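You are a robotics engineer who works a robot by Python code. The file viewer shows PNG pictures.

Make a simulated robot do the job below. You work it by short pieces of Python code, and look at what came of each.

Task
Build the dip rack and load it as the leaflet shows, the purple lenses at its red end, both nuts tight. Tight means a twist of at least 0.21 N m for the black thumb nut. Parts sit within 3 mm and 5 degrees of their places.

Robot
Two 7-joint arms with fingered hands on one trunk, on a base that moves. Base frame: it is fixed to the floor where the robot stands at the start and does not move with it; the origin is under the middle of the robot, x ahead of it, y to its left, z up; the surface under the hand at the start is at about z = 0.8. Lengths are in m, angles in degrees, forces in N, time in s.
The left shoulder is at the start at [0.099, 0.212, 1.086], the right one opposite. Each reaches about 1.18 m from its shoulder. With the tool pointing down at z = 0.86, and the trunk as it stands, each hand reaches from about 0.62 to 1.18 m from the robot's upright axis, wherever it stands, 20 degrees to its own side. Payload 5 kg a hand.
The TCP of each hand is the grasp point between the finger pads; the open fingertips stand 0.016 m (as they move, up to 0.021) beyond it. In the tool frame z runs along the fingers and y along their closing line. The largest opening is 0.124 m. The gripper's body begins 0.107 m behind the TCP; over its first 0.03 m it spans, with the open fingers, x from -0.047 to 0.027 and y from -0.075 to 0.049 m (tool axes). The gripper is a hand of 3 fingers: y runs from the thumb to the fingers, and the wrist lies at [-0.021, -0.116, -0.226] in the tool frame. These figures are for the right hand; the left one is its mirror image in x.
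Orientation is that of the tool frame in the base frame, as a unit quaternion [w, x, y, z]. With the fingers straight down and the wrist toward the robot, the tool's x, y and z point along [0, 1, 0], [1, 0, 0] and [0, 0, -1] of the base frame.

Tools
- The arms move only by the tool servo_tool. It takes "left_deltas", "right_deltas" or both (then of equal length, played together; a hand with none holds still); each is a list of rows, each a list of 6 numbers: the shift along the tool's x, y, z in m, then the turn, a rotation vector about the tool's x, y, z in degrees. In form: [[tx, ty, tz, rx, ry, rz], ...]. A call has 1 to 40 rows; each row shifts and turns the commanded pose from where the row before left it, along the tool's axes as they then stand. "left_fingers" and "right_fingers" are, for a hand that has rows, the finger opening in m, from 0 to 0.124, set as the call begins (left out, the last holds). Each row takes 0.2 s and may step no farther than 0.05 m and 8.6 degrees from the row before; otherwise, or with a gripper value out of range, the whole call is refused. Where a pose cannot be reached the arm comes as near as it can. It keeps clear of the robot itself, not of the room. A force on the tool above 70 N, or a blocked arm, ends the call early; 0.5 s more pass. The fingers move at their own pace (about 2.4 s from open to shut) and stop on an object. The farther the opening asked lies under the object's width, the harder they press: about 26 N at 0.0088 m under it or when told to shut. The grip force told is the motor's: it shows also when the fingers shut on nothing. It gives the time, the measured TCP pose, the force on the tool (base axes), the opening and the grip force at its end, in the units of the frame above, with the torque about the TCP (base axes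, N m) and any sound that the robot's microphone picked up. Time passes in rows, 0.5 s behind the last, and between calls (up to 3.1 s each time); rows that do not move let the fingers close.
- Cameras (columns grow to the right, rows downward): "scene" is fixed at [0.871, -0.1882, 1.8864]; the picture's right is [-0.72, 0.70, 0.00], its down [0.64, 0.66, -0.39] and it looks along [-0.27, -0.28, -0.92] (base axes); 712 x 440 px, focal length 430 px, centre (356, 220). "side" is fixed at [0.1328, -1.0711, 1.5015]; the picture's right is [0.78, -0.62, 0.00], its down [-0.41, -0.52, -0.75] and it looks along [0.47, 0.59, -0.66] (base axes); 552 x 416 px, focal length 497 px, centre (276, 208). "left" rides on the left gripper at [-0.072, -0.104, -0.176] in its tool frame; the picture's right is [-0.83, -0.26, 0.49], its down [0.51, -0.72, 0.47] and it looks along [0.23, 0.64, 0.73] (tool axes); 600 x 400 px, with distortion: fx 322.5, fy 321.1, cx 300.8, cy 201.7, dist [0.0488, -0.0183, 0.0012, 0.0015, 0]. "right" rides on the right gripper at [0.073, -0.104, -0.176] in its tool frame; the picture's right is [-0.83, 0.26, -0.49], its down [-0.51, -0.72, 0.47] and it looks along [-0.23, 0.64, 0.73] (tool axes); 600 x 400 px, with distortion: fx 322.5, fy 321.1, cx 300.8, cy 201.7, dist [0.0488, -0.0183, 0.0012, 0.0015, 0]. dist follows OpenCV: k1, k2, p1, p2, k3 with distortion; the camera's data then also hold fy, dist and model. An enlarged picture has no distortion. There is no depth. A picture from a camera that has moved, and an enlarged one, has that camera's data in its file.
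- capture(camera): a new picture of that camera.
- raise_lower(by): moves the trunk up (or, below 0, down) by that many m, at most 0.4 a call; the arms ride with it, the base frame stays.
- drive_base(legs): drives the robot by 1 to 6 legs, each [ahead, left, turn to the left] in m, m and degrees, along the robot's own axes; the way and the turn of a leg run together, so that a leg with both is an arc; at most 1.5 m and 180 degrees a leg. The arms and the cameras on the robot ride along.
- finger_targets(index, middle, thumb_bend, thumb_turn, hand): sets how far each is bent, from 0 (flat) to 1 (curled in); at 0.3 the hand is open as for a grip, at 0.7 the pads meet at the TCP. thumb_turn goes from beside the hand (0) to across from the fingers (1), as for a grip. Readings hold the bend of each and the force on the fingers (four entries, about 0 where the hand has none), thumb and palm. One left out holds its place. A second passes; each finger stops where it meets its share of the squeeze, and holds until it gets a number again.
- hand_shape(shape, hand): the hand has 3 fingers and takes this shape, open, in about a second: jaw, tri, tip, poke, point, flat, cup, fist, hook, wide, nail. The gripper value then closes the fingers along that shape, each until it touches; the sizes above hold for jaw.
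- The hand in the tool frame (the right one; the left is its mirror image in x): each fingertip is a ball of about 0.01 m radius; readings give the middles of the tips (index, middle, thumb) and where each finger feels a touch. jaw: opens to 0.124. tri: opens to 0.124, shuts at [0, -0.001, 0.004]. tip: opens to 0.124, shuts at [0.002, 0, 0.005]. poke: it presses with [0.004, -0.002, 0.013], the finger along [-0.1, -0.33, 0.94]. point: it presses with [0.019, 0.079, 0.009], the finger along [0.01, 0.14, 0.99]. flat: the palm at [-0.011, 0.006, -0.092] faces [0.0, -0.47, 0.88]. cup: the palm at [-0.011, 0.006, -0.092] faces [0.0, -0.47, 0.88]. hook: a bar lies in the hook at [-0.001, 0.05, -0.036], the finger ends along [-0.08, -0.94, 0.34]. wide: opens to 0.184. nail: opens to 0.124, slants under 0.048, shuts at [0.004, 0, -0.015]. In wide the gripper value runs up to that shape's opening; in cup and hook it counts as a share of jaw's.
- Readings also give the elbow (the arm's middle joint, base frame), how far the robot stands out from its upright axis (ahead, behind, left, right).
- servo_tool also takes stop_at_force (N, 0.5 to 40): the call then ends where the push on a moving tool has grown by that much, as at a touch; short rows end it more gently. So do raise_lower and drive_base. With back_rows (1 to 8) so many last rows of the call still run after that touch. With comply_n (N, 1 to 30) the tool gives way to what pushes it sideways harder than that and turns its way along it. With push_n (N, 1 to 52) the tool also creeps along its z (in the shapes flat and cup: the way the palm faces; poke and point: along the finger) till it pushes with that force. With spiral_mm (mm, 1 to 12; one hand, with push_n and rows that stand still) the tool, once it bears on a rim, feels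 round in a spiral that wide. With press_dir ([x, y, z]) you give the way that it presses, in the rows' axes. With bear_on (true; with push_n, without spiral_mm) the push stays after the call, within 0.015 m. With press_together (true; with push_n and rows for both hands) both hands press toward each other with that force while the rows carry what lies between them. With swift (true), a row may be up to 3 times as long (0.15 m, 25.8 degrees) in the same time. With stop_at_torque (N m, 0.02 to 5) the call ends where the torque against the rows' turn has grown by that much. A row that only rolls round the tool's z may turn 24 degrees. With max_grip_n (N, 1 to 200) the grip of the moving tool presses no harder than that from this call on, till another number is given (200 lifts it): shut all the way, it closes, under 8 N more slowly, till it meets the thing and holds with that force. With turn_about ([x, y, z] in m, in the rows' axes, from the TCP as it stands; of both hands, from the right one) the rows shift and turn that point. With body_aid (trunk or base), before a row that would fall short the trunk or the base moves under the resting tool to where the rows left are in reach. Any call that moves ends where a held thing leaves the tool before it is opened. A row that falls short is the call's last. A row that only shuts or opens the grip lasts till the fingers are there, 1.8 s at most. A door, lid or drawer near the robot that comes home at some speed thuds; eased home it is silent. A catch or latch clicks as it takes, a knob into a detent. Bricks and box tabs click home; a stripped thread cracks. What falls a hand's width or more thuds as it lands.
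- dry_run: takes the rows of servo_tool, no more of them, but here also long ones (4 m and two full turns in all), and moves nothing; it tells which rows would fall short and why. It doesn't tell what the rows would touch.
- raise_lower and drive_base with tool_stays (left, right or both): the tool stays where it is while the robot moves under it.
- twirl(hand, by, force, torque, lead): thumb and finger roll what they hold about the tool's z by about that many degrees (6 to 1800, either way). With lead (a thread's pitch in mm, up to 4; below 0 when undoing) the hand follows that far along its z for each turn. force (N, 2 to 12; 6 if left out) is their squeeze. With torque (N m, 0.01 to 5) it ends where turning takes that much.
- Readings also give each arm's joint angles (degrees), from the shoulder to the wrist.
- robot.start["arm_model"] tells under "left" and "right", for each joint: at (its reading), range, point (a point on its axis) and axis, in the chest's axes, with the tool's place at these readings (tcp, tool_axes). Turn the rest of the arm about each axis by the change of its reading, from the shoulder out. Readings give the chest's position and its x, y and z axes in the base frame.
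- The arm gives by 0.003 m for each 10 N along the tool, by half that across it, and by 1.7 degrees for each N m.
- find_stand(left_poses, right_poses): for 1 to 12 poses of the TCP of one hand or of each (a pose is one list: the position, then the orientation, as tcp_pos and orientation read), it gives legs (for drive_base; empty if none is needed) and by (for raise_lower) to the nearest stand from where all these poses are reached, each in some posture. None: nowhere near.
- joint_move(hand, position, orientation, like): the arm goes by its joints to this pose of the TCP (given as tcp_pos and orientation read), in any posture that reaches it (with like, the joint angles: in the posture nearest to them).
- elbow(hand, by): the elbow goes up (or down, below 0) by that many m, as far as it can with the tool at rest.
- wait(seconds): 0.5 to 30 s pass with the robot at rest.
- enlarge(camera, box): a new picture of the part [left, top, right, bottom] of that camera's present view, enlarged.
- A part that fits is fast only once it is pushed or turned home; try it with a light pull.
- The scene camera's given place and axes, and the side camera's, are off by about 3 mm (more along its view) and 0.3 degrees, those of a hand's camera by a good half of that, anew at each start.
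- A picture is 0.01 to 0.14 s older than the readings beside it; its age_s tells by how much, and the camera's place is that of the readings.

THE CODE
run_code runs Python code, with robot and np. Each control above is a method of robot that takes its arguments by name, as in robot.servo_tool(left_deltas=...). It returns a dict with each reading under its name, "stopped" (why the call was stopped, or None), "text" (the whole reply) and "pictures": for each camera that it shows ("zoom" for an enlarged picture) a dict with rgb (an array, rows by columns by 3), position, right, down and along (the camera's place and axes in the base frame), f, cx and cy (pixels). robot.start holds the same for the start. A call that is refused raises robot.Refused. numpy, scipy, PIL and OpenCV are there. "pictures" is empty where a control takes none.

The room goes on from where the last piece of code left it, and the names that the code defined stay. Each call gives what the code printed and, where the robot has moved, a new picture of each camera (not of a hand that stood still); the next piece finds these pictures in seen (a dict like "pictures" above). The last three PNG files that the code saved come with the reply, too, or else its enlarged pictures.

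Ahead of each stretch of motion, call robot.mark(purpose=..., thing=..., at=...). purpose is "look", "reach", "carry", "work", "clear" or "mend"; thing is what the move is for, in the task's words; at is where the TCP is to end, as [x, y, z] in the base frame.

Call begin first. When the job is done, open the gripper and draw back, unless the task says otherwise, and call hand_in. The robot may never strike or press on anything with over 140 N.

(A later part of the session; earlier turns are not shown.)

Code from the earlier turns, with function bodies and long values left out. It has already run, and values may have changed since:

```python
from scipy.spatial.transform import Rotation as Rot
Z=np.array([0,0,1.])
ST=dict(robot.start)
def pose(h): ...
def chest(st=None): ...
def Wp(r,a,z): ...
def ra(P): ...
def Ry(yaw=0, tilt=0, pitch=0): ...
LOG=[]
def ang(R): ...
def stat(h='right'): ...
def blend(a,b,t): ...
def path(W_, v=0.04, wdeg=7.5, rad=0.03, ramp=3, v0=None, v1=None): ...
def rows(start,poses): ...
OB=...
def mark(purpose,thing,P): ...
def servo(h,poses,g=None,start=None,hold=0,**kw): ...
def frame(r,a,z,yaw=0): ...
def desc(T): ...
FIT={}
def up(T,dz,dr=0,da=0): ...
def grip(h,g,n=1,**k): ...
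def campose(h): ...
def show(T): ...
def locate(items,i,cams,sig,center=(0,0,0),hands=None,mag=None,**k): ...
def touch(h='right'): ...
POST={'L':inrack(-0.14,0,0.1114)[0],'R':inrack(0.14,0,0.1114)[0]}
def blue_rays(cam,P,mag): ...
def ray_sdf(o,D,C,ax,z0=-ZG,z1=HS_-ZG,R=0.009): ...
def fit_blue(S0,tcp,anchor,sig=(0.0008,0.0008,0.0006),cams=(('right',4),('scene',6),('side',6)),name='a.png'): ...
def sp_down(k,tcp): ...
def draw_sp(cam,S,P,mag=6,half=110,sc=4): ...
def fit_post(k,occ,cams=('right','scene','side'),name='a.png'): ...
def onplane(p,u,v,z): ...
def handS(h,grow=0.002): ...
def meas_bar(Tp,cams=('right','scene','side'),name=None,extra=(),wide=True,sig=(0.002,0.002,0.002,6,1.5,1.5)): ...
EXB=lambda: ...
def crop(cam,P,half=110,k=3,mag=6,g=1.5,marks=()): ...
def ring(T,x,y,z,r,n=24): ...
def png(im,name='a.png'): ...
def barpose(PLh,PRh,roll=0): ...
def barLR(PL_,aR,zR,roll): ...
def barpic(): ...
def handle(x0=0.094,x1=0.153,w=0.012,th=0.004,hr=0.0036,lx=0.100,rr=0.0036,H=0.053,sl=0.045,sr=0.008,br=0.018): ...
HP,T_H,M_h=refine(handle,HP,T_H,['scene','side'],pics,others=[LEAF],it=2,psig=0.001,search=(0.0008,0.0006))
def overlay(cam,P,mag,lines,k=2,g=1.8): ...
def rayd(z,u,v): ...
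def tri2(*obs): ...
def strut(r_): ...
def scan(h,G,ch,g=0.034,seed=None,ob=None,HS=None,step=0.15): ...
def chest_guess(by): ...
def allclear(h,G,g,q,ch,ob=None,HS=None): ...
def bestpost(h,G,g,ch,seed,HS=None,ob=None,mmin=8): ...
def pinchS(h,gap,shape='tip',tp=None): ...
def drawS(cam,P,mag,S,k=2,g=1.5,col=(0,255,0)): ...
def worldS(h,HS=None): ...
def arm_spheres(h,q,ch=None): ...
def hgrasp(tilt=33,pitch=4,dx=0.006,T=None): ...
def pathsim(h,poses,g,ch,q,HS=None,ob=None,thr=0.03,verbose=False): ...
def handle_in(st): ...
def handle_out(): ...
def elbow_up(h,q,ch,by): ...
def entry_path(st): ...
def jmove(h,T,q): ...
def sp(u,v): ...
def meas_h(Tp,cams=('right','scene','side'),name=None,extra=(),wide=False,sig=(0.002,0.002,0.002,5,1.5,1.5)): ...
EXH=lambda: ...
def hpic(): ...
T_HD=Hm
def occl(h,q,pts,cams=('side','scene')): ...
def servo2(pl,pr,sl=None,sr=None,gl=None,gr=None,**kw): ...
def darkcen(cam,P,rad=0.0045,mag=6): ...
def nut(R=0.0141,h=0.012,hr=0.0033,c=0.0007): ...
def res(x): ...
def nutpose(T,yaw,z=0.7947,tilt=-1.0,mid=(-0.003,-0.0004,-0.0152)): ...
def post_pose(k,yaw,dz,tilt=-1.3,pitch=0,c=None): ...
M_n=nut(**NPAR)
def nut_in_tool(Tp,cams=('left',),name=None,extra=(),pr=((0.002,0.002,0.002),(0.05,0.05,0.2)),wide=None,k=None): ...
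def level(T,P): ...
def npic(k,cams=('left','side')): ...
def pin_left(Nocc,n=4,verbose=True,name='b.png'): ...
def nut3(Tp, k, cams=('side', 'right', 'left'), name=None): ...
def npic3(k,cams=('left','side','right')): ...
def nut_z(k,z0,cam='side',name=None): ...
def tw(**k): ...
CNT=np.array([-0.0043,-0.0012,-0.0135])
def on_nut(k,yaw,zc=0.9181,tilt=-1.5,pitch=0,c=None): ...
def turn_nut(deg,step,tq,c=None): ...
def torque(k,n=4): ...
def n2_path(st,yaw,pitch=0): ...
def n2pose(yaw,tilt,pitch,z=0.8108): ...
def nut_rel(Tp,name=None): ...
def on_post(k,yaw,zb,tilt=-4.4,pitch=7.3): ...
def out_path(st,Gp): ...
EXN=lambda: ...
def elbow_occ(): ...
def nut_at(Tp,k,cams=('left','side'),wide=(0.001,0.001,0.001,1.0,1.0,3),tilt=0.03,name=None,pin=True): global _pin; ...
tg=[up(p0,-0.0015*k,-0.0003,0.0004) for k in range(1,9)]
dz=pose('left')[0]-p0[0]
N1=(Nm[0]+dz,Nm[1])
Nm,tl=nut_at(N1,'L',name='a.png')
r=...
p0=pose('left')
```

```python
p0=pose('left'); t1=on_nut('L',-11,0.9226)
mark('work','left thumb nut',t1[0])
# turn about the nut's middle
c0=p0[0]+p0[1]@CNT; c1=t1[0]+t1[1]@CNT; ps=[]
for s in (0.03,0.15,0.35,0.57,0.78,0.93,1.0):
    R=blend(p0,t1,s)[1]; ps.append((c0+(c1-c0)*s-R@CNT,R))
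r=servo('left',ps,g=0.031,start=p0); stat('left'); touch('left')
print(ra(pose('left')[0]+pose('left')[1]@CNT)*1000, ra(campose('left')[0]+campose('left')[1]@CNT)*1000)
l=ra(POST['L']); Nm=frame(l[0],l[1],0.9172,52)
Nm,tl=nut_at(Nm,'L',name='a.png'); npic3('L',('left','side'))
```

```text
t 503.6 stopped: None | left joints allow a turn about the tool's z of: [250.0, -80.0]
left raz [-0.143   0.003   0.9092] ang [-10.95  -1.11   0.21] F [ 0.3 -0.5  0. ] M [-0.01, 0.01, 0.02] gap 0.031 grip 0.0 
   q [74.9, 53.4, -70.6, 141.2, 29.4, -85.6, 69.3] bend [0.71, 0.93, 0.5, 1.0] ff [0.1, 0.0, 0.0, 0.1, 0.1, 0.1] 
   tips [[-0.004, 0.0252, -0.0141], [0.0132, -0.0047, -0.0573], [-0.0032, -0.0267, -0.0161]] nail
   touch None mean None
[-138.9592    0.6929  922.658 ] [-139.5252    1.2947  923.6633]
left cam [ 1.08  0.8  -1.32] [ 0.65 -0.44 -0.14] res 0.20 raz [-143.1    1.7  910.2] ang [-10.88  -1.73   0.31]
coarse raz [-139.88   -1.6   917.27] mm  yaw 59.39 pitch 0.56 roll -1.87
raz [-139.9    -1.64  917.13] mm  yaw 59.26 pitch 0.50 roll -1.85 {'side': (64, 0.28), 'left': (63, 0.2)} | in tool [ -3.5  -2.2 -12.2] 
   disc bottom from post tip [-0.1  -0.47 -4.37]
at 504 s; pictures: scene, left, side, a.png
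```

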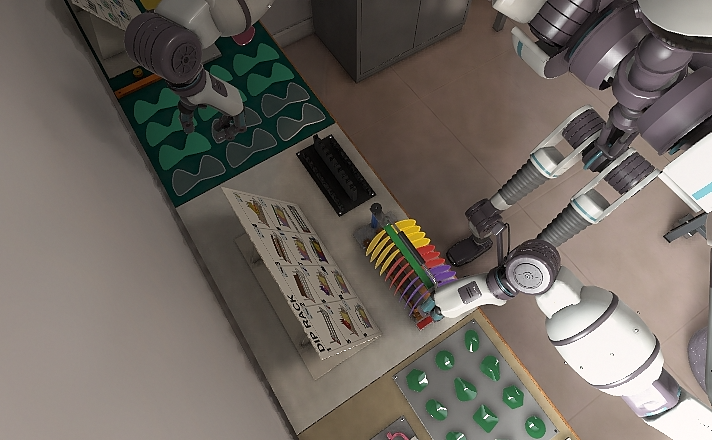

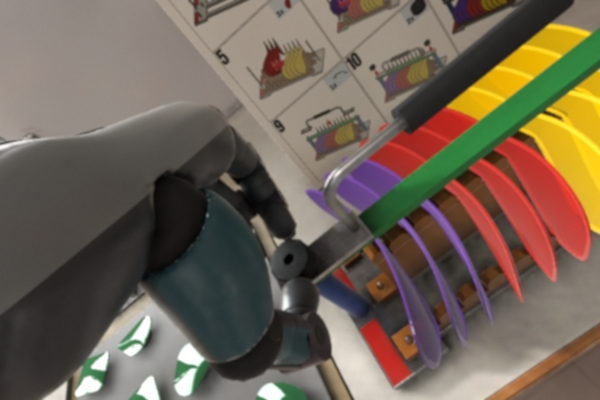

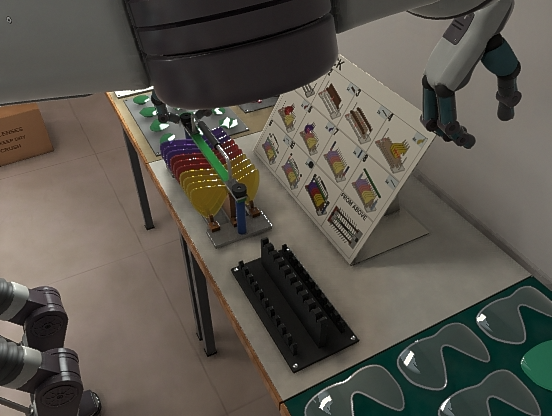

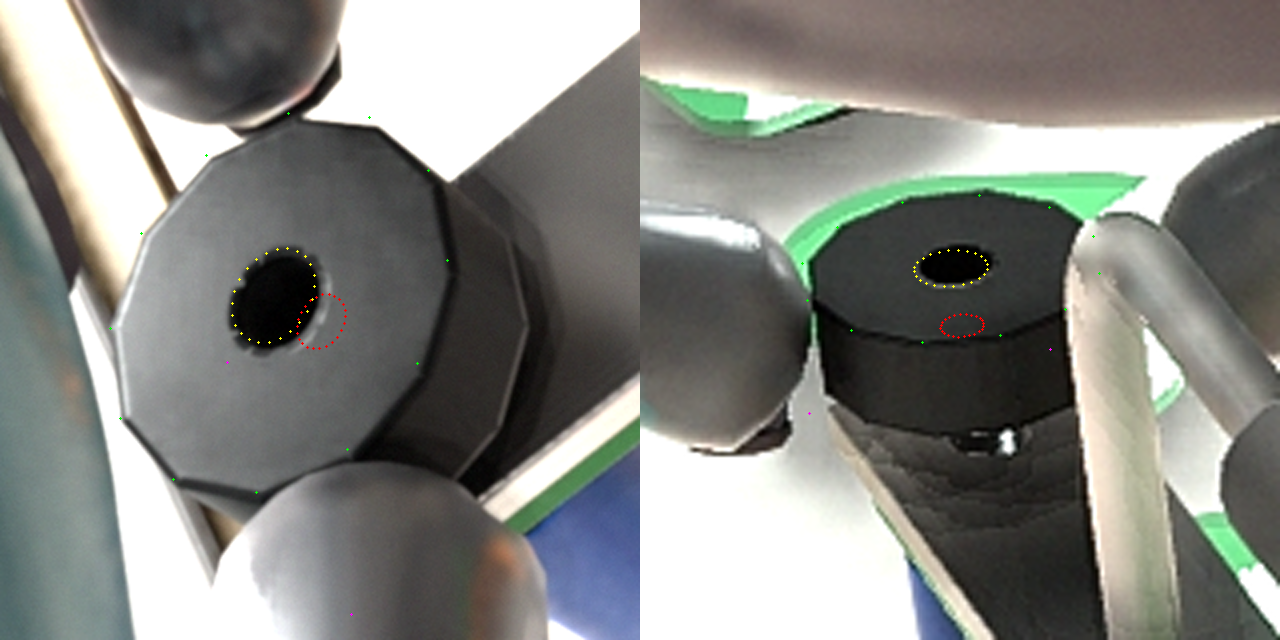

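```python
z_before=nut_z('L',0.9171)
mark('work','left thumb nut',pose('left')[0]-Z*0.004)
r=tw(by=900,force=6,torque=0.1,lead=1.3)
Nm=nut_z('L',0.9140,name='b.png'); npic3('L',('side','scene'))
```

```text
Traceback (most recent call last):
  File "code284", line 1, in <module>
    z_before=nut_z('L',0.9171)
  File "code258", line 4, in nut_z
    T=locate(items,0,[cam],[0.0001,0.0001,0.0015,0.05,0.05,10],center=(0,0,0.005),hands=hands,name=name,quiet=True,camfree=False)[0]
      ~~~~~~^^^^^^^^^^^^^^^^^^^^^^^^^^^^^^^^^^^^^^^^^^^^^^^^^^^^^^^^^^^^^^^^^^^^^^^^^^^^^^^^^^^^^^^^^^^^^^^^^^^^^^^^^^^^^^^^^^^^^
  File "code46", line 38, in locate
    items=[list(it) for it in items]; pics=getpics(items,cams,hands,mag); items[i][1]=coarse(items,i,pics,sig,center,hands); print('coarse',desc(items[i][1]))
                                                                                      ~~~~~~^^^^^^^^^^^^^^^^^^^^^^^^^^^^^^^
  File "code46", line 28, in coarse
    S=np.concatenate([score(X[j:j+1000],s) for j in range(0,len(X),1000)]); b=X[np.argsort(-S)[:max(8,60-8*it)]]
ValueError: zero-dimensional arrays cannot be concatenated
at 504 s; pictures: 3027_zoom.png
```

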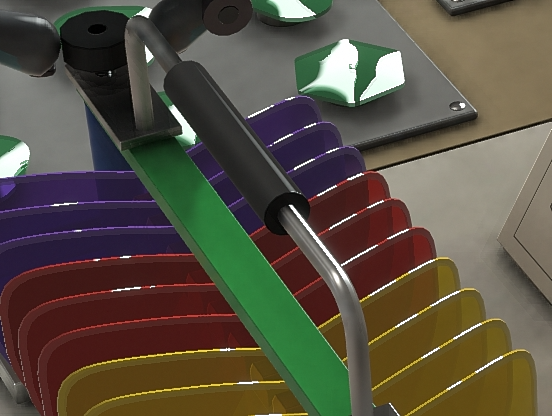

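```python
def nut_z(k,z0,cam='side',name=None):
    hands=[handS('left',-0.002),elbow_occ()]; l=ra(POST[k]); T=frame(l[0],l[1],z0,0)
    items=[(M_n,T,((0.0002,0.0002,0.003),(0.003,0.003,0.3))),(M_h,T_HD,'occ')]
    T=locate(items,0,[cam],[0.0001,0.0001,0.0015,0.05,0.05,10],center=(0,0,0.005),hands=hands,name=name,quiet=True,camfree=False)[0]
    print('nut',k,desc(T),'res %.2f'%np.median(np.abs(np.concatenate(FIT['rs']))*0.3)); return T
z_before=nut_z('L',0.9171)
mark('work','left thumb nut',pose('left')[0]-Z*0.004)
r=tw(by=900,force=6,torque=0.1,lead=1.3)
try: Nm=nut_z('L',0.9140,name='b.png')
except Exception as e: print(e)
npic3('L',('side','scene'))
```

```text
coarse raz [-139.74   -0.83  917.54] mm  yaw -0.89 pitch -0.13 roll -0.12
nut L raz [-139.73   -0.8   917.44] mm  yaw -4.15 pitch -0.17 roll -0.13 res 0.13
t 561.2 stopped: None | fingers rolled: 900.0 ; strokes: 28
left raz [-0.1432  0.0019  0.9074] ang [-11.11  -1.08   0.37] F [ 0.1 -0.5 -0.7] M [0.05, 0.0, 0.0] gap 0.0274 grip 0.1 
   q [74.7, 53.4, -70.8, 141.1, 28.9, -85.4, 69.3] bend [0.71, 0.95, 0.5, 1.0] ff [0.0, 0.0, 0.0, 0.0, 0.2, 0.0] 
   tips [[-0.0048, 0.0237, -0.0136], [0.0123, -0.0032, -0.0618], [-0.0022, -0.0263, -0.0159]] nail
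['t: 561.2', 'fingers rolled: 900.0', 'strokes: 28']
coarse raz [-139.17   -0.76  914.31] mm  yaw -0.05 pitch -0.30 roll -0.23
nut L raz [-139.19   -0.82  914.3 ] mm  yaw -1.57 pitch -0.33 roll -0.24 res 0.13
at 561 s; pictures: scene, left, side, b.png, a.png
```

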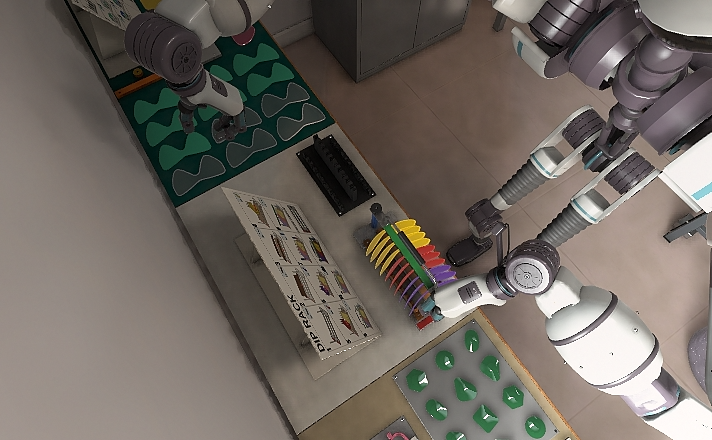

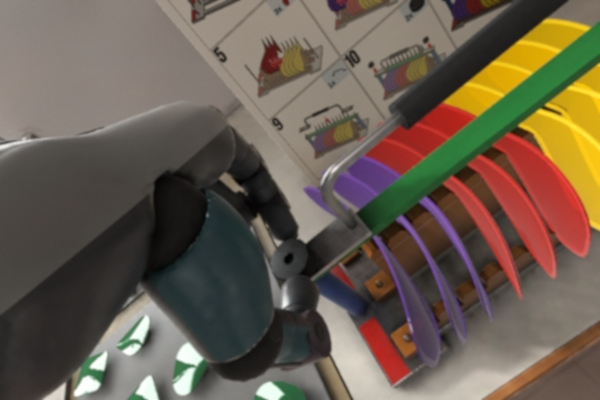

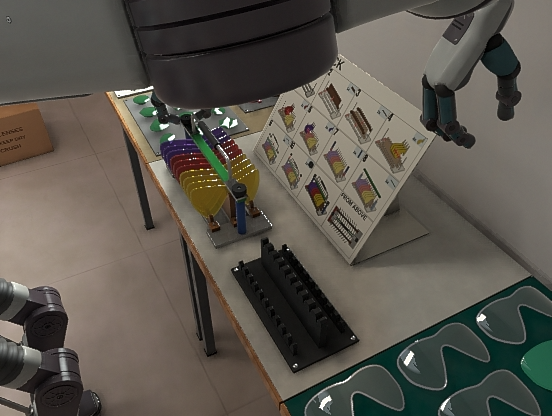

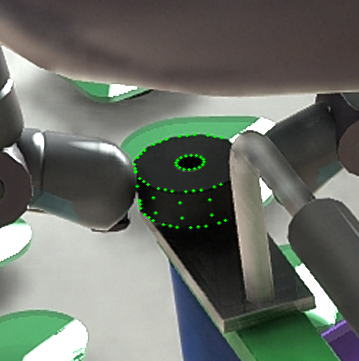

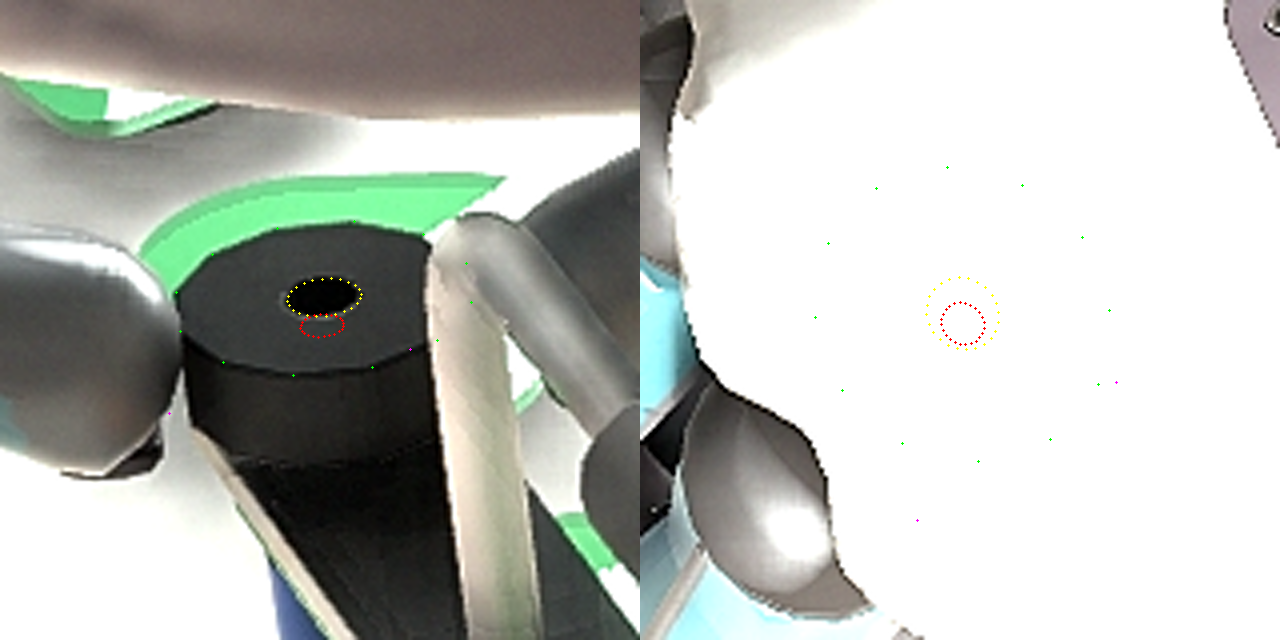

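```python
mark('work','left thumb nut',pose('left')[0]-Z*0.001)
r=tw(by=320,force=8,lead=1.3)
try: Nm=nut_z('L',0.9132,name='b.png')
except Exception as e: print(e)
npic3('L',('side',))
```

```text
t 584.0 stopped: it turns too hard, or the strokes slip, at about 0.21 N m | fingers rolled: 308.0 ; strokes: 10 ; stopped: it turns too hard, or the strokes slip, at about 0.21 N m
left raz [-0.1432  0.0019  0.9079] ang [-11.11  -1.08   0.37] F [-0.9  0.8  0.3] M [0.01, -0.04, -0.02] gap 0.0289 grip 0.1 
   q [74.7, 53.4, -70.7, 141.2, 29.0, -85.5, 69.3] bend [0.71, 0.93, 0.5, 1.0] ff [0.1, 0.1, 0.0, 0.1, 0.1, 0.0] 
   tips [[-0.0111, 0.024, -0.014], [0.0119, -0.0046, -0.0573], [0.0031, -0.0261, -0.0163]] nail
['t: 584.0', 'fingers rolled: 308.0', 'strokes: 10', 'stopped: it turns too hard, or the strokes slip, at about 0.21 N m']
coarse raz [-139.91   -0.76  913.36] mm  yaw -14.21 pitch -0.10 roll -0.00
nut L raz [-139.89   -0.68  913.28] mm  yaw -13.09 pitch -0.14 roll -0.02 res 0.14
at 584 s; pictures: scene, side, b.png, a.png
```

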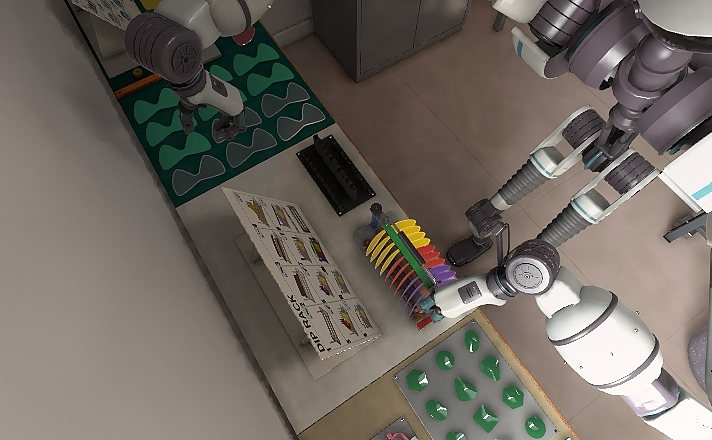

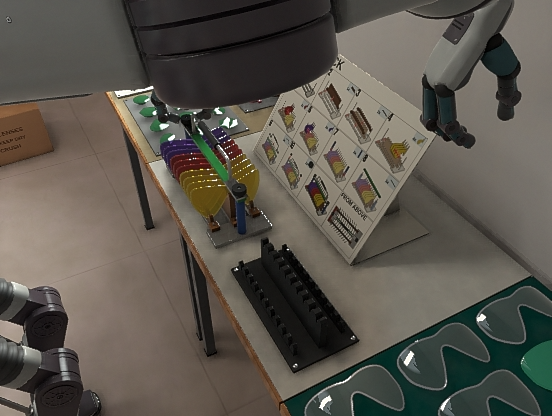

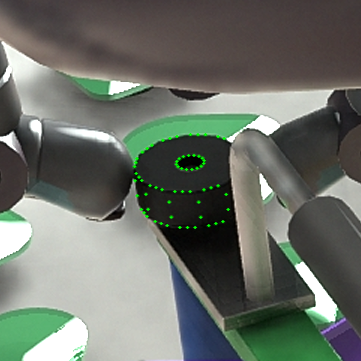

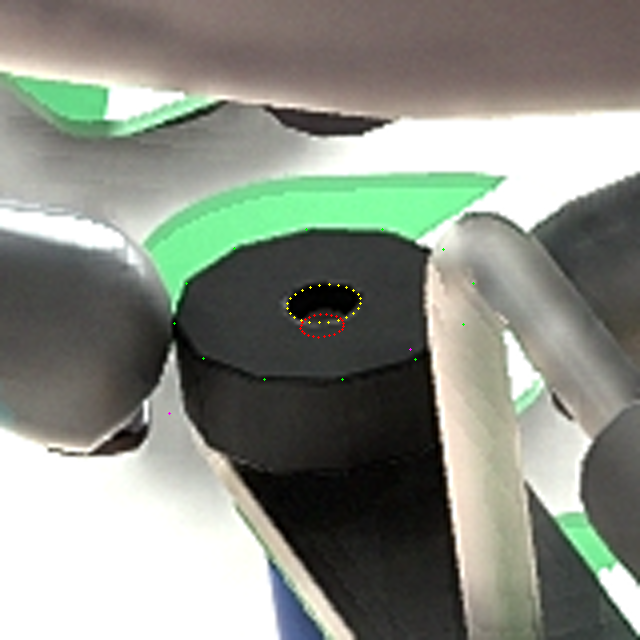

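```python
p0=pose('left'); t1=on_nut('L',-9,0.9180)
mark('work','left thumb nut',t1[0])
r=servo('left',[blend(p0,t1,s) for s in (0.3,0.7,1.0)],g=0.034,start=p0); stat('left')
print(ra(pose('left')[0]+pose('left')[1]@CNT)*1000)
grip('left',0,2,max_grip_n=20); stat('left'); touch('left')
N0=nut_z('L',0.9132)
```

```text
t 585.0 stopped: None | left joints allow a turn about the tool's z of: [260.0, -80.0]
left raz [-0.1435  0.0011  0.9031] ang [-9.04 -1.91 -0.08] F [-0.2  0.4 -0.5] M [-0.02, 0.02, -0.01] gap 0.034 grip 0.0 
   q [73.7, 53.2, -70.8, 141.5, 26.8, -86.4, 71.4] bend [0.7, 0.93, 0.5, 1.0] ff [0.1, 0.0, 0.0, 0.1, 0.0, 0.1] 
   tips [[-0.0038, 0.028, -0.0143], [0.0119, -0.0046, -0.0573], [-0.0032, -0.028, -0.0176]] nail
[-139.5504   -1.184   916.5585]
t 586.5 stopped: None | left joints allow a turn about the tool's z of: [260.0, -80.0]
left raz [-0.1433  0.0014  0.9029] ang [-9.04 -1.91 -0.08] F [-0.3  2.1  1.1] M [0.01, -0.02, -0.04] gap 0.0206 grip 20.0 
   q [73.7, 53.2, -70.9, 141.4, 26.8, -86.3, 71.3] bend [0.73, 0.98, 0.5, 1.0] ff [16.3, 0.0, 0.1, 0.1, 15.3, 0.1] 
   tips [[-0.0045, 0.0192, -0.0155], [0.0121, -0.0041, -0.0663], [-0.0026, -0.0224, -0.0168]] nail
   touch [[-0.0035, 0.0123, -0.0153], None, [-0.0043, -0.0151, -0.0173]] mean [0.37, -0.61, 0.06]
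coarse raz [-139.93   -0.46  913.13] mm  yaw -19.87 pitch -0.30 roll -0.26
nut L raz [-139.94   -0.49  913.01] mm  yaw -19.34 pitch -0.33 roll -0.26 res 0.15
at 586 s; pictures: scene, left, side, 3048_zoom.png
```

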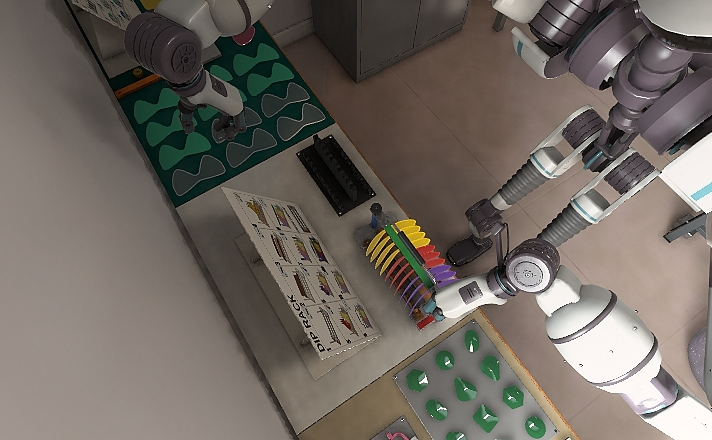

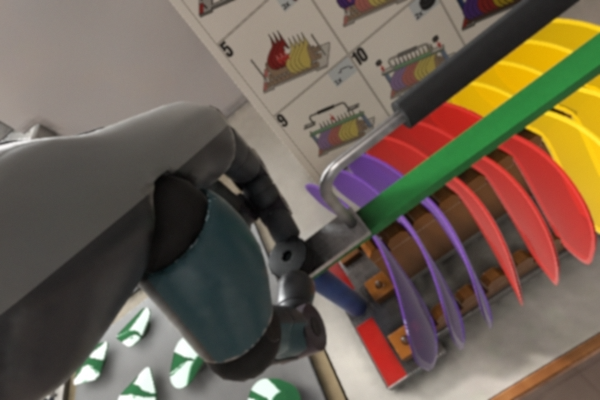

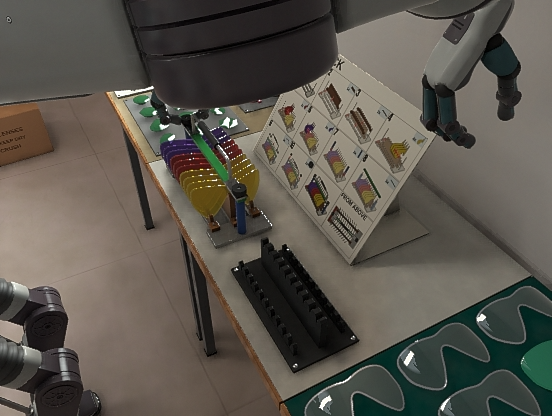

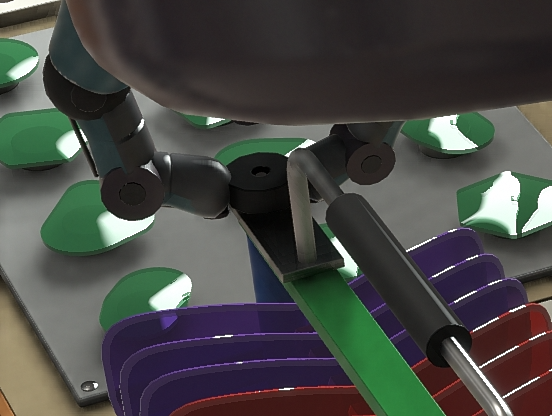

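```python
mark('work','left thumb nut',pose('left')[0])
r=turn_nut(42,2,0.30); tq=torque('L',3); stat('left')
```

```text
t 592.0 stopped: stopped in row 18 (left hand): the torque grew by the amount asked; the commanded pose is now the measured one | left joints allow a turn about the tool's z of: [220.0, -110.0] ; stopped in row 18 (left hand): the torque grew by the amount asked; the commanded pose is now the measured one
stopped in row 18 (left hand): the torque grew by the amount asked; the commanded pose is now the measured one
left raz [-0.1414  0.0038  0.9049] ang [-39.62  -2.16  -0.41] F [ 0.5 -0.2  0. ] M [0.01, -0.03, 0.24] gap 0.0196 grip 19.7 
   q [77.7, 60.7, -72.3, 137.3, 43.9, -60.3, 39.6] bend [0.73, 1.0, 0.5, 1.0] ff [18.3, 0.0, 0.0, 0.0, 18.8, 0.0] 
   tips [[-0.0047, 0.0176, -0.0151], [0.0122, -0.0036, -0.0709], [-0.0036, -0.0224, -0.0168]] nail
['t: 592.0', "left joints allow a turn about the tool's z of: [220.0, -110.0]", 'stopped in row 18 (left hand): the torque grew by the amount asked; the commanded pose is now the measured one'] [[-0.0058, 0.0117, -0.0151], None, [-0.0032, -0.0136, -0.0168]]
torque about the post [0.229 0.228 0.26 ] mean 0.239
left raz [-0.1414  0.0038  0.9049] ang [-39.62  -2.16  -0.41] F [-0.1  0.1  0.2] M [-0.01, -0.02, 0.26] gap 0.0196 grip 20.7 
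   q [77.7, 60.7, -72.3, 137.3, 43.9, -60.3, 39.5] bend [0.73, 1.0, 0.5, 1.0] ff [18.3, 0.1, 0.1, 0.1, 18.9, 0.1] 
   tips [[-0.0047, 0.0176, -0.0151], [0.0122, -0.0036, -0.0709], [-0.0036, -0.0224, -0.0168]] nail
at 594 s; pictures: scene, left, side
```

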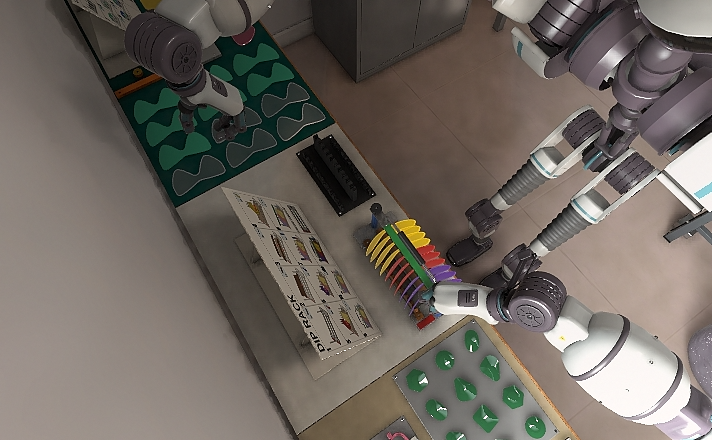

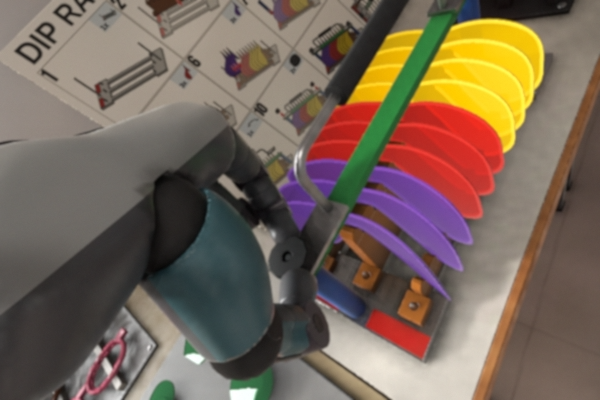

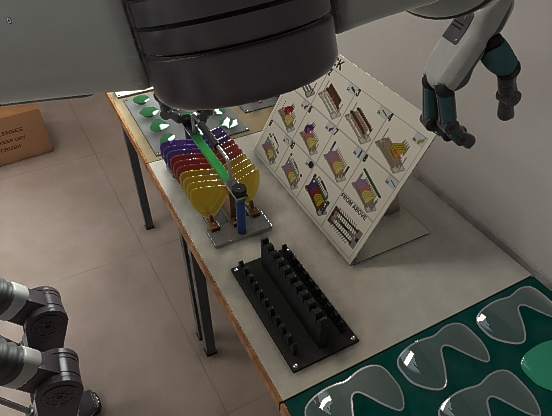

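```python
r=turn_nut(16,2,0.15); tq=torque('L',4); stat('left'); touch('left')
```

```text
t 596.3 stopped: None | left joints allow a turn about the tool's z of: [210.0, -130.0]
None
left raz [-0.1405  0.0035  0.904 ] ang [-55.34  -2.13  -0.45] F [ 0.3  1.  -0.3] M [-0.03, 0.01, 0.4] gap 0.0192 grip 19.8 
   q [80.9, 61.8, -74.1, 133.5, 58.6, -52.5, 17.7] bend [0.73, 1.0, 0.5, 1.0] ff [19.9, 0.0, 0.1, 0.1, 19.8, 0.1] 
   tips [[-0.0062, 0.0189, -0.0138], [0.0122, -0.0036, -0.0709], [-0.0033, -0.0216, -0.0162]] nail
['t: 596.3', "left joints allow a turn about the tool's z of: [210.0, -130.0]"] [[-0.0075, 0.0129, -0.0151], None, [-0.0024, -0.0144, -0.0174]]
torque about the post [0.372 0.385 0.346 0.356] mean 0.365
left raz [-0.1405  0.0035  0.904 ] ang [-55.34  -2.13  -0.45] F [ 1.  -0.5  0.5] M [-0.05, -0.02, 0.36] gap 0.0192 grip 20.6 
   q [80.9, 61.8, -74.0, 133.5, 58.6, -52.5, 17.8] bend [0.73, 1.0, 0.5, 1.0] ff [19.7, 0.0, 0.0, 0.0, 19.8, 0.1] 
   tips [[-0.0062, 0.0189, -0.0138], [0.0122, -0.0036, -0.0709], [-0.0033, -0.0216, -0.0162]] nail
   touch [[-0.0072, 0.0136, -0.0149], None, [-0.0018, -0.0141, -0.0171]] mean [0.08, 0.22, -0.05]
at 598 s; pictures: scene, left, side
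```

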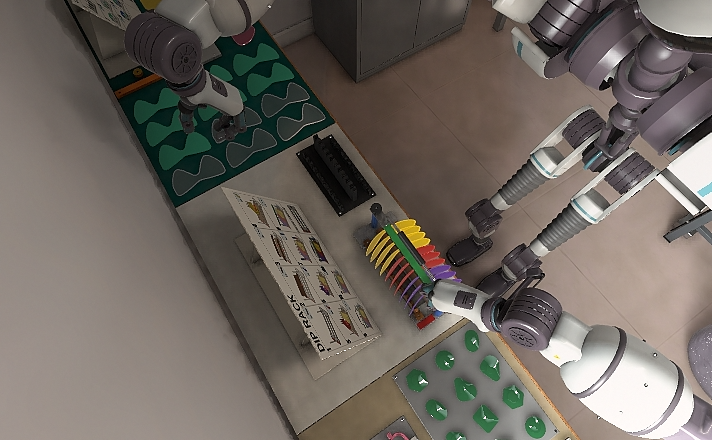

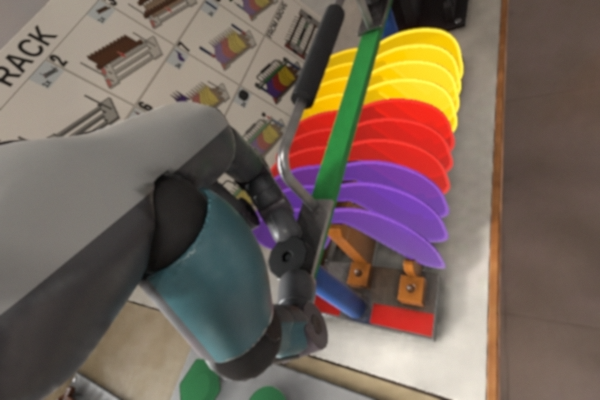

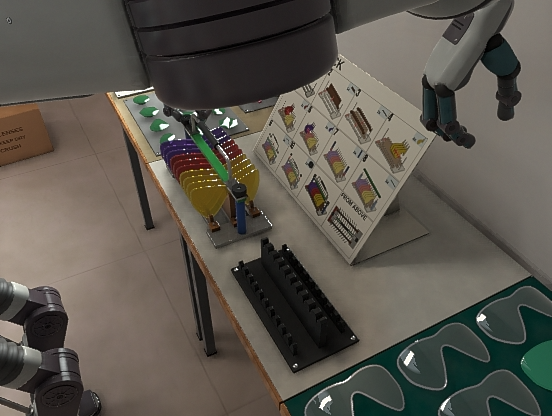

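```python
for r in LOG[-60:]:
    if 'left_tcp_pos' in r and (r.get('left_finger_force') or 0)>15:
        q=r['left_orientation']; R=Rot.from_quat([q[1],q[2],q[3],q[0]]).as_matrix()
        print((ra(np.array(r['left_tcp_pos']))*1000).round(1),ang(R).round(1)[0],'F',r.get('left_contact_force'),'M',r.get('left_moment'),r.get('left_finger forces'),r.get('left_touch'),r.get('left_fingertips')[0],r.get('left_fingertips')[2],[l for l in r['text'].split('\n') if 'ound' in l or 'heard' in l])
p0=pose('left')
W_=[p0,up(p0,0.05,-0.008,-0.003),(Wp(-0.20,-0.03,1.04),Ry(-55,0,0)),(Wp(-0.27,-0.05,1.09),Ry(-55,0,0))]
ps=path(W_,v=0.035,rad=0.03,ramp=3)
pathsim('left',ps,0.036,chest(),np.array(ST['left_joint angles']),HS=pinchS('left',0.036,'nail'),ob=OB,thr=0.03)
print(robot.dry_run(left_deltas=rows(p0,ps))['text'][:400]); stat('right'); print(OB.keys())
```

```text
[135.2   1.4 903.4] 5.5 F [-0.1, -0.7, 0.1] M [0.04, -0.02, -0.02] [16.9, 0.1, 0.0, 0.0, 17.5, 0.1] [[-0.0044, 0.0117, -0.0152], None, [-0.003, -0.0137, -0.0174]] [-0.0042, 0.0184, -0.0147] [-0.0035, -0.0218, -0.0169] []
[137.6   2.8 903.2] -26.8 F [-0.8, 1.6, -0.3] M [-0.04, -0.04, 0.24] [17.9, 0.0, 0.1, 0.0, 18.9, 0.0] [[-0.0076, 0.0122, -0.0133], None, [-0.0032, -0.0141, -0.0167]] [-0.006, 0.0179, -0.0148] [-0.0045, -0.0214, -0.0171] []
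[137.6   2.8 903.2] -26.8 F [-0.6, 0.9, -0.1] M [-0.02, -0.04, 0.25] [18.1, 0.0, 0.0, 0.0, 18.7, 0.0] [[-0.0064, 0.0123, -0.0138], None, [-0.0023, -0.0154, -0.0172]] [-0.006, 0.0179, -0.0148] [-0.0028, -0.0219, -0.0171] []
[137.6   2.8 903.2] -26.9 F [-0.7, 1.2, 0.5] M [-0.03, -0.04, 0.24] [18.0, 0.0, 0.0, 0.0, 18.6, 0.0] [[-0.0077, 0.012, -0.0145], None, [-0.0032, -0.0146, -0.0173]] [-0.006, 0.0179, -0.0148] [-0.0028, -0.0219, -0.0171] []
[137.6   2.8 903.2] -26.9 F [-0.8, 0.1, -1.1] M [-0.03, -0.02, 0.23] [17.9, 0.0, 0.0, 0.0, 18.6, 0.0] [[-0.0072, 0.0124, -0.0135], None, [-0.0028, -0.0152, -0.0167]] [-0.006, 0.0179, -0.0148] [-0.0028, -0.0219, -0.0171] []
[137.6   2.7 903.2] -26.9 F [-1.3, 0.9, 0.4] M [0.0, -0.03, 0.25] [17.9, 0.0, 0.0, 0.1, 18.6, 0.0] [[-0.0073, 0.0117, -0.0137], None, [-0.0033, -0.0148, -0.0176]] [-0.006, 0.0179, -0.0148] [-0.0028, -0.0219, -0.0171] []
[138.1   2.1 903.1] -35.1 F [-3.0, 2.4, -0.2] M [-0.06, -0.09, 0.27] [18.2, 0.0, 0.0, 0.1, 22.1, 0.1] [[-0.0067, 0.0119, -0.0139], None, [-0.0019, -0.0153, -0.017]] [-0.0062, 0.0187, -0.0141] [-0.0028, -0.0219, -0.0171] []
[138.1   2.1 903.1] -35.1 F [-3.3, 2.8, -0.2] M [-0.09, -0.07, 0.26] [18.2, 0.1, 0.1, 0.0, 21.6, 0.1] [[-0.0077, 0.0114, -0.0138], None, [-0.002, -0.0152, -0.0173]] [-0.0062, 0.0187, -0.0141] [-0.0028, -0.0219, -0.0171] []
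[138.1   2.1 903.1] -35.1 F [-2.1, 2.6, -0.1] M [-0.05, -0.07, 0.26] [18.2, 0.1, 0.0, 0.1, 21.5, 0.0] [[-0.0069, 0.0126, -0.0144], None, [-0.0031, -0.0155, -0.0162]] [-0.0062, 0.0187, -0.0141] [-0.0028, -0.0219, -0.0171] []
[138.1   2.1 903.1] -35.1 F [-2.6, 2.5, 0.3] M [-0.07, -0.08, 0.25] [17.9, 0.0, 0.0, 0.0, 21.3, 0.1] [[-0.007, 0.0117, -0.0139], None, [-0.0013, -0.0153, -0.0167]] [-0.0062, 0.0187, -0.0141] [-0.0028, -0.0219, -0.0171] []
[138.1   2.1 903.1] -35.1 F [-2.4, 3.1, -0.7] M [-0.1, -0.09, 0.24] [18.0, 0.1, 0.1, 0.0, 21.2, 0.0] [[-0.0068, 0.0118, -0.0137], None, [-0.0017, -0.0147, -0.0167]] [-0.0062, 0.0187, -0.0141] [-0.0028, -0.0219, -0.0171] []
[138.    3.  903.9] -47.0 F [-0.3, 1.2, -1.2] M [-0.06, -0.05, 0.3] [19.8, 0.0, 0.0, 0.0, 20.2, 0.0] [[-0.0068, 0.0119, -0.014], None, [-0.0022, -0.015, -0.0174]] [-0.0062, 0.0187, -0.0141] [-0.0028, -0.0219, -0.0171] []
[138.    3.1 903.9] -47.0 F [-0.1, 0.1, 0.2] M [-0.02, -0.03, 0.28] [19.2, 0.1, 0.0, 0.1, 19.5, 0.1] [[-0.0066, 0.0119, -0.0142], None, [-0.0027, -0.0148, -0.0164]] [-0.0062, 0.0187, -0.0141] [-0.0039, -0.0223, -0.0164] []
[138.    3.1 903.9] -47.0 F [0.1, 0.7, 0.4] M [-0.01, -0.01, 0.26] [19.3, 0.0, 0.1, 0.0, 19.5, 0.0] [[-0.0072, 0.0123, -0.015], None, [-0.0032, -0.0154, -0.0178]] [-0.0062, 0.0187, -0.0141] [-0.0039, -0.0223, -0.0164] []
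[138.    3.1 903.9] -47.0 F [0.5, -0.3, 1.0] M [0.0, -0.05, 0.27] [19.3, 0.0, 0.1, 0.0, 19.4, 0.0] [[-0.0064, 0.0129, -0.0142], None, [-0.0027, -0.0154, -0.0168]] [-0.0062, 0.0187, -0.0141] [-0.0039, -0.0223, -0.0164] []
[138.    3.1 903.9] -47.0 F [0.4, -0.8, -0.2] M [-0.02, -0.02, 0.27] [19.3, 0.0, 0.1, 0.0, 19.4, 0.0] [[-0.007, 0.012, -0.0146], None, [-0.0032, -0.0145, -0.0167]] [-0.0062, 0.0187, -0.0141] [-0.0039, -0.0223, -0.0164] []
[-143.3    1.4  902.9] -9.0 F [2.1, -0.1, 1.1] M [0.01, -0.02, -0.04] [16.3, 0.0, 0.1, 0.1, 15.3, 0.1] [[-0.0035, 0.0123, -0.0153], None, [-0.0043, -0.0151, -0.0173]] [-0.0045, 0.0192, -0.0155] [-0.0026, -0.0224, -0.0168] []
[-141.4    3.8  904.9] -39.6 F [-0.3, -0.5, 0.0] M [0.01, -0.03, 0.24] [18.3, 0.0, 0.0, 0.0, 18.8, 0.0] [[-0.0058, 0.0117, -0.0151], None, [-0.0032, -0.0136, -0.0168]] [-0.0047, 0.0176, -0.0151] [-0.0036, -0.0224, -0.0168] []
[-141.4    3.7  904.9] -39.6 F [-0.4, -0.2, -1.1] M [-0.02, -0.05, 0.23] [18.4, 0.0, 0.1, 0.0, 18.8, 0.0] [[-0.0056, 0.0116, -0.0143], None, [-0.0025, -0.0143, -0.0173]] [-0.0047, 0.0176, -0.0151] [-0.0036, -0.0224, -0.0168] []
[-141.4    3.8  904.9] -39.6 F [-0.1, -0.4, -0.2] M [0.0, -0.04, 0.23] [18.5, 0.1, 0.0, 0.0, 18.8, 0.0] [[-0.0065, 0.0115, -0.0145], None, [-0.0034, -0.0143, -0.0169]] [-0.0047, 0.0176, -0.0151] [-0.0036, -0.0224, -0.0168] []
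[-141.4    3.8  904.9] -39.6 F [0.1, 0.1, 0.2] M [-0.01, -0.02, 0.26] [18.3, 0.1, 0.1, 0.1, 18.9, 0.1] [[-0.0064, 0.0117, -0.0149], None, [-0.0033, -0.0143, -0.0168]] [-0.0047, 0.0176, -0.0151] [-0.0036, -0.0224, -0.0168] []
[-140.5    3.5  904. ] -55.3 F [0.9, -0.5, -0.3] M [-0.03, 0.01, 0.4] [19.9, 0.0, 0.1, 0.1, 19.8, 0.1] [[-0.0075, 0.0129, -0.0151], None, [-0.0024, -0.0144, -0.0174]] [-0.0062, 0.0189, -0.0138] [-0.0033, -0.0216, -0.0162] []
[-140.5    3.6  904.1] -55.3 F [0.0, 0.4, -0.6] M [-0.02, -0.04, 0.37] [19.9, 0.0, 0.0, 0.0, 19.8, 0.0] [[-0.007, 0.013, -0.0151], None, [-0.0026, -0.0148, -0.0169]] [-0.0062, 0.0189, -0.0138] [-0.0033, -0.0216, -0.0162] []
[-140.5    3.5  904. ] -55.3 F [0.0, -1.0, 0.1] M [-0.03, -0.05, 0.39] [19.8, 0.1, 0.1, 0.2, 19.8, 0.0] [[-0.0071, 0.0131, -0.0155], None, [-0.0023, -0.0137, -0.0173]] [-0.0062, 0.0189, -0.0138] [-0.0033, -0.0216, -0.0162] []
[-140.5    3.5  904.1] -55.3 F [-0.6, -0.8, -0.7] M [-0.02, -0.01, 0.35] [19.7, 0.1, 0.0, 0.0, 19.7, 0.0] [[-0.0067, 0.0131, -0.0143], None, [-0.0013, -0.0146, -0.0178]] [-0.0062, 0.0189, -0.0138] [-0.0033, -0.0216, -0.0162] []
[-140.5    3.5  904. ] -55.3 F [-0.7, -0.9, 0.5] M [-0.05, -0.02, 0.36] [19.7, 0.0, 0.0, 0.0, 19.8, 0.1] [[-0.0072, 0.0136, -0.0149], None, [-0.0018, -0.0141, -0.0171]] [-0.0062, 0.0189, -0.0138] [-0.0033, -0.0216, -0.0162] []
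   10 rows err 0.0000 margin (3, 5, array([ 92.,  73., -66., 141.,  80., -60.,  13.])) end [ 95.  84. -62. 141.  94. -60.   2.] elbow [-0.72 -0.37  1.26] {'handle': (10, 'i', 0), 'lenses': (17, 'i', 0), 'postL': (15, 't', 0), 'spL': (23, 't', 0), 'bar': (14, 'i', 0), 'legL': (8, 'i', 0), 'plL': (10, 'i', 0)}
every row is in reach
left fingertips at the last pose, as now bent (base frame): [[0.553, -0.079, 1.104], [0.561, -0.052, 1.161], [0.54, -0.04, 1.107]]
right raz [0.4099 0.2588 1.1321] ang [165.33  30.07   4.42] F [-0.4 -0.4  0.8] M [0.01, 0.0, -0.01] gap 0.0399 grip 0.0 
   q [142.1, 51.1, -119.1, 80.8, 109.6, -93.5, -138.1] bend [0.57, 0.57, 0.57, 1.0] ff [0.0, 0.0, 0.0, 0.0, 0.0, 0.0] 
   tips [[0.0094, 0.03, 0.0045], [-0.0157, 0.0304, 0.005], [0.0, -0.0314, 0.0032]] jaw
dict_keys(['leaflet', 'leafbase', 'wall', 'table', 'postR', 'handle', 'strut1', 'strut2', 'sill', 'stand', 'lenses', 'postL', 'spL', 'spR', 'leaf2', 'bar', 'legL', 'legR', 'plL', 'plR'])
at 598 s; pictures: scene, side
```

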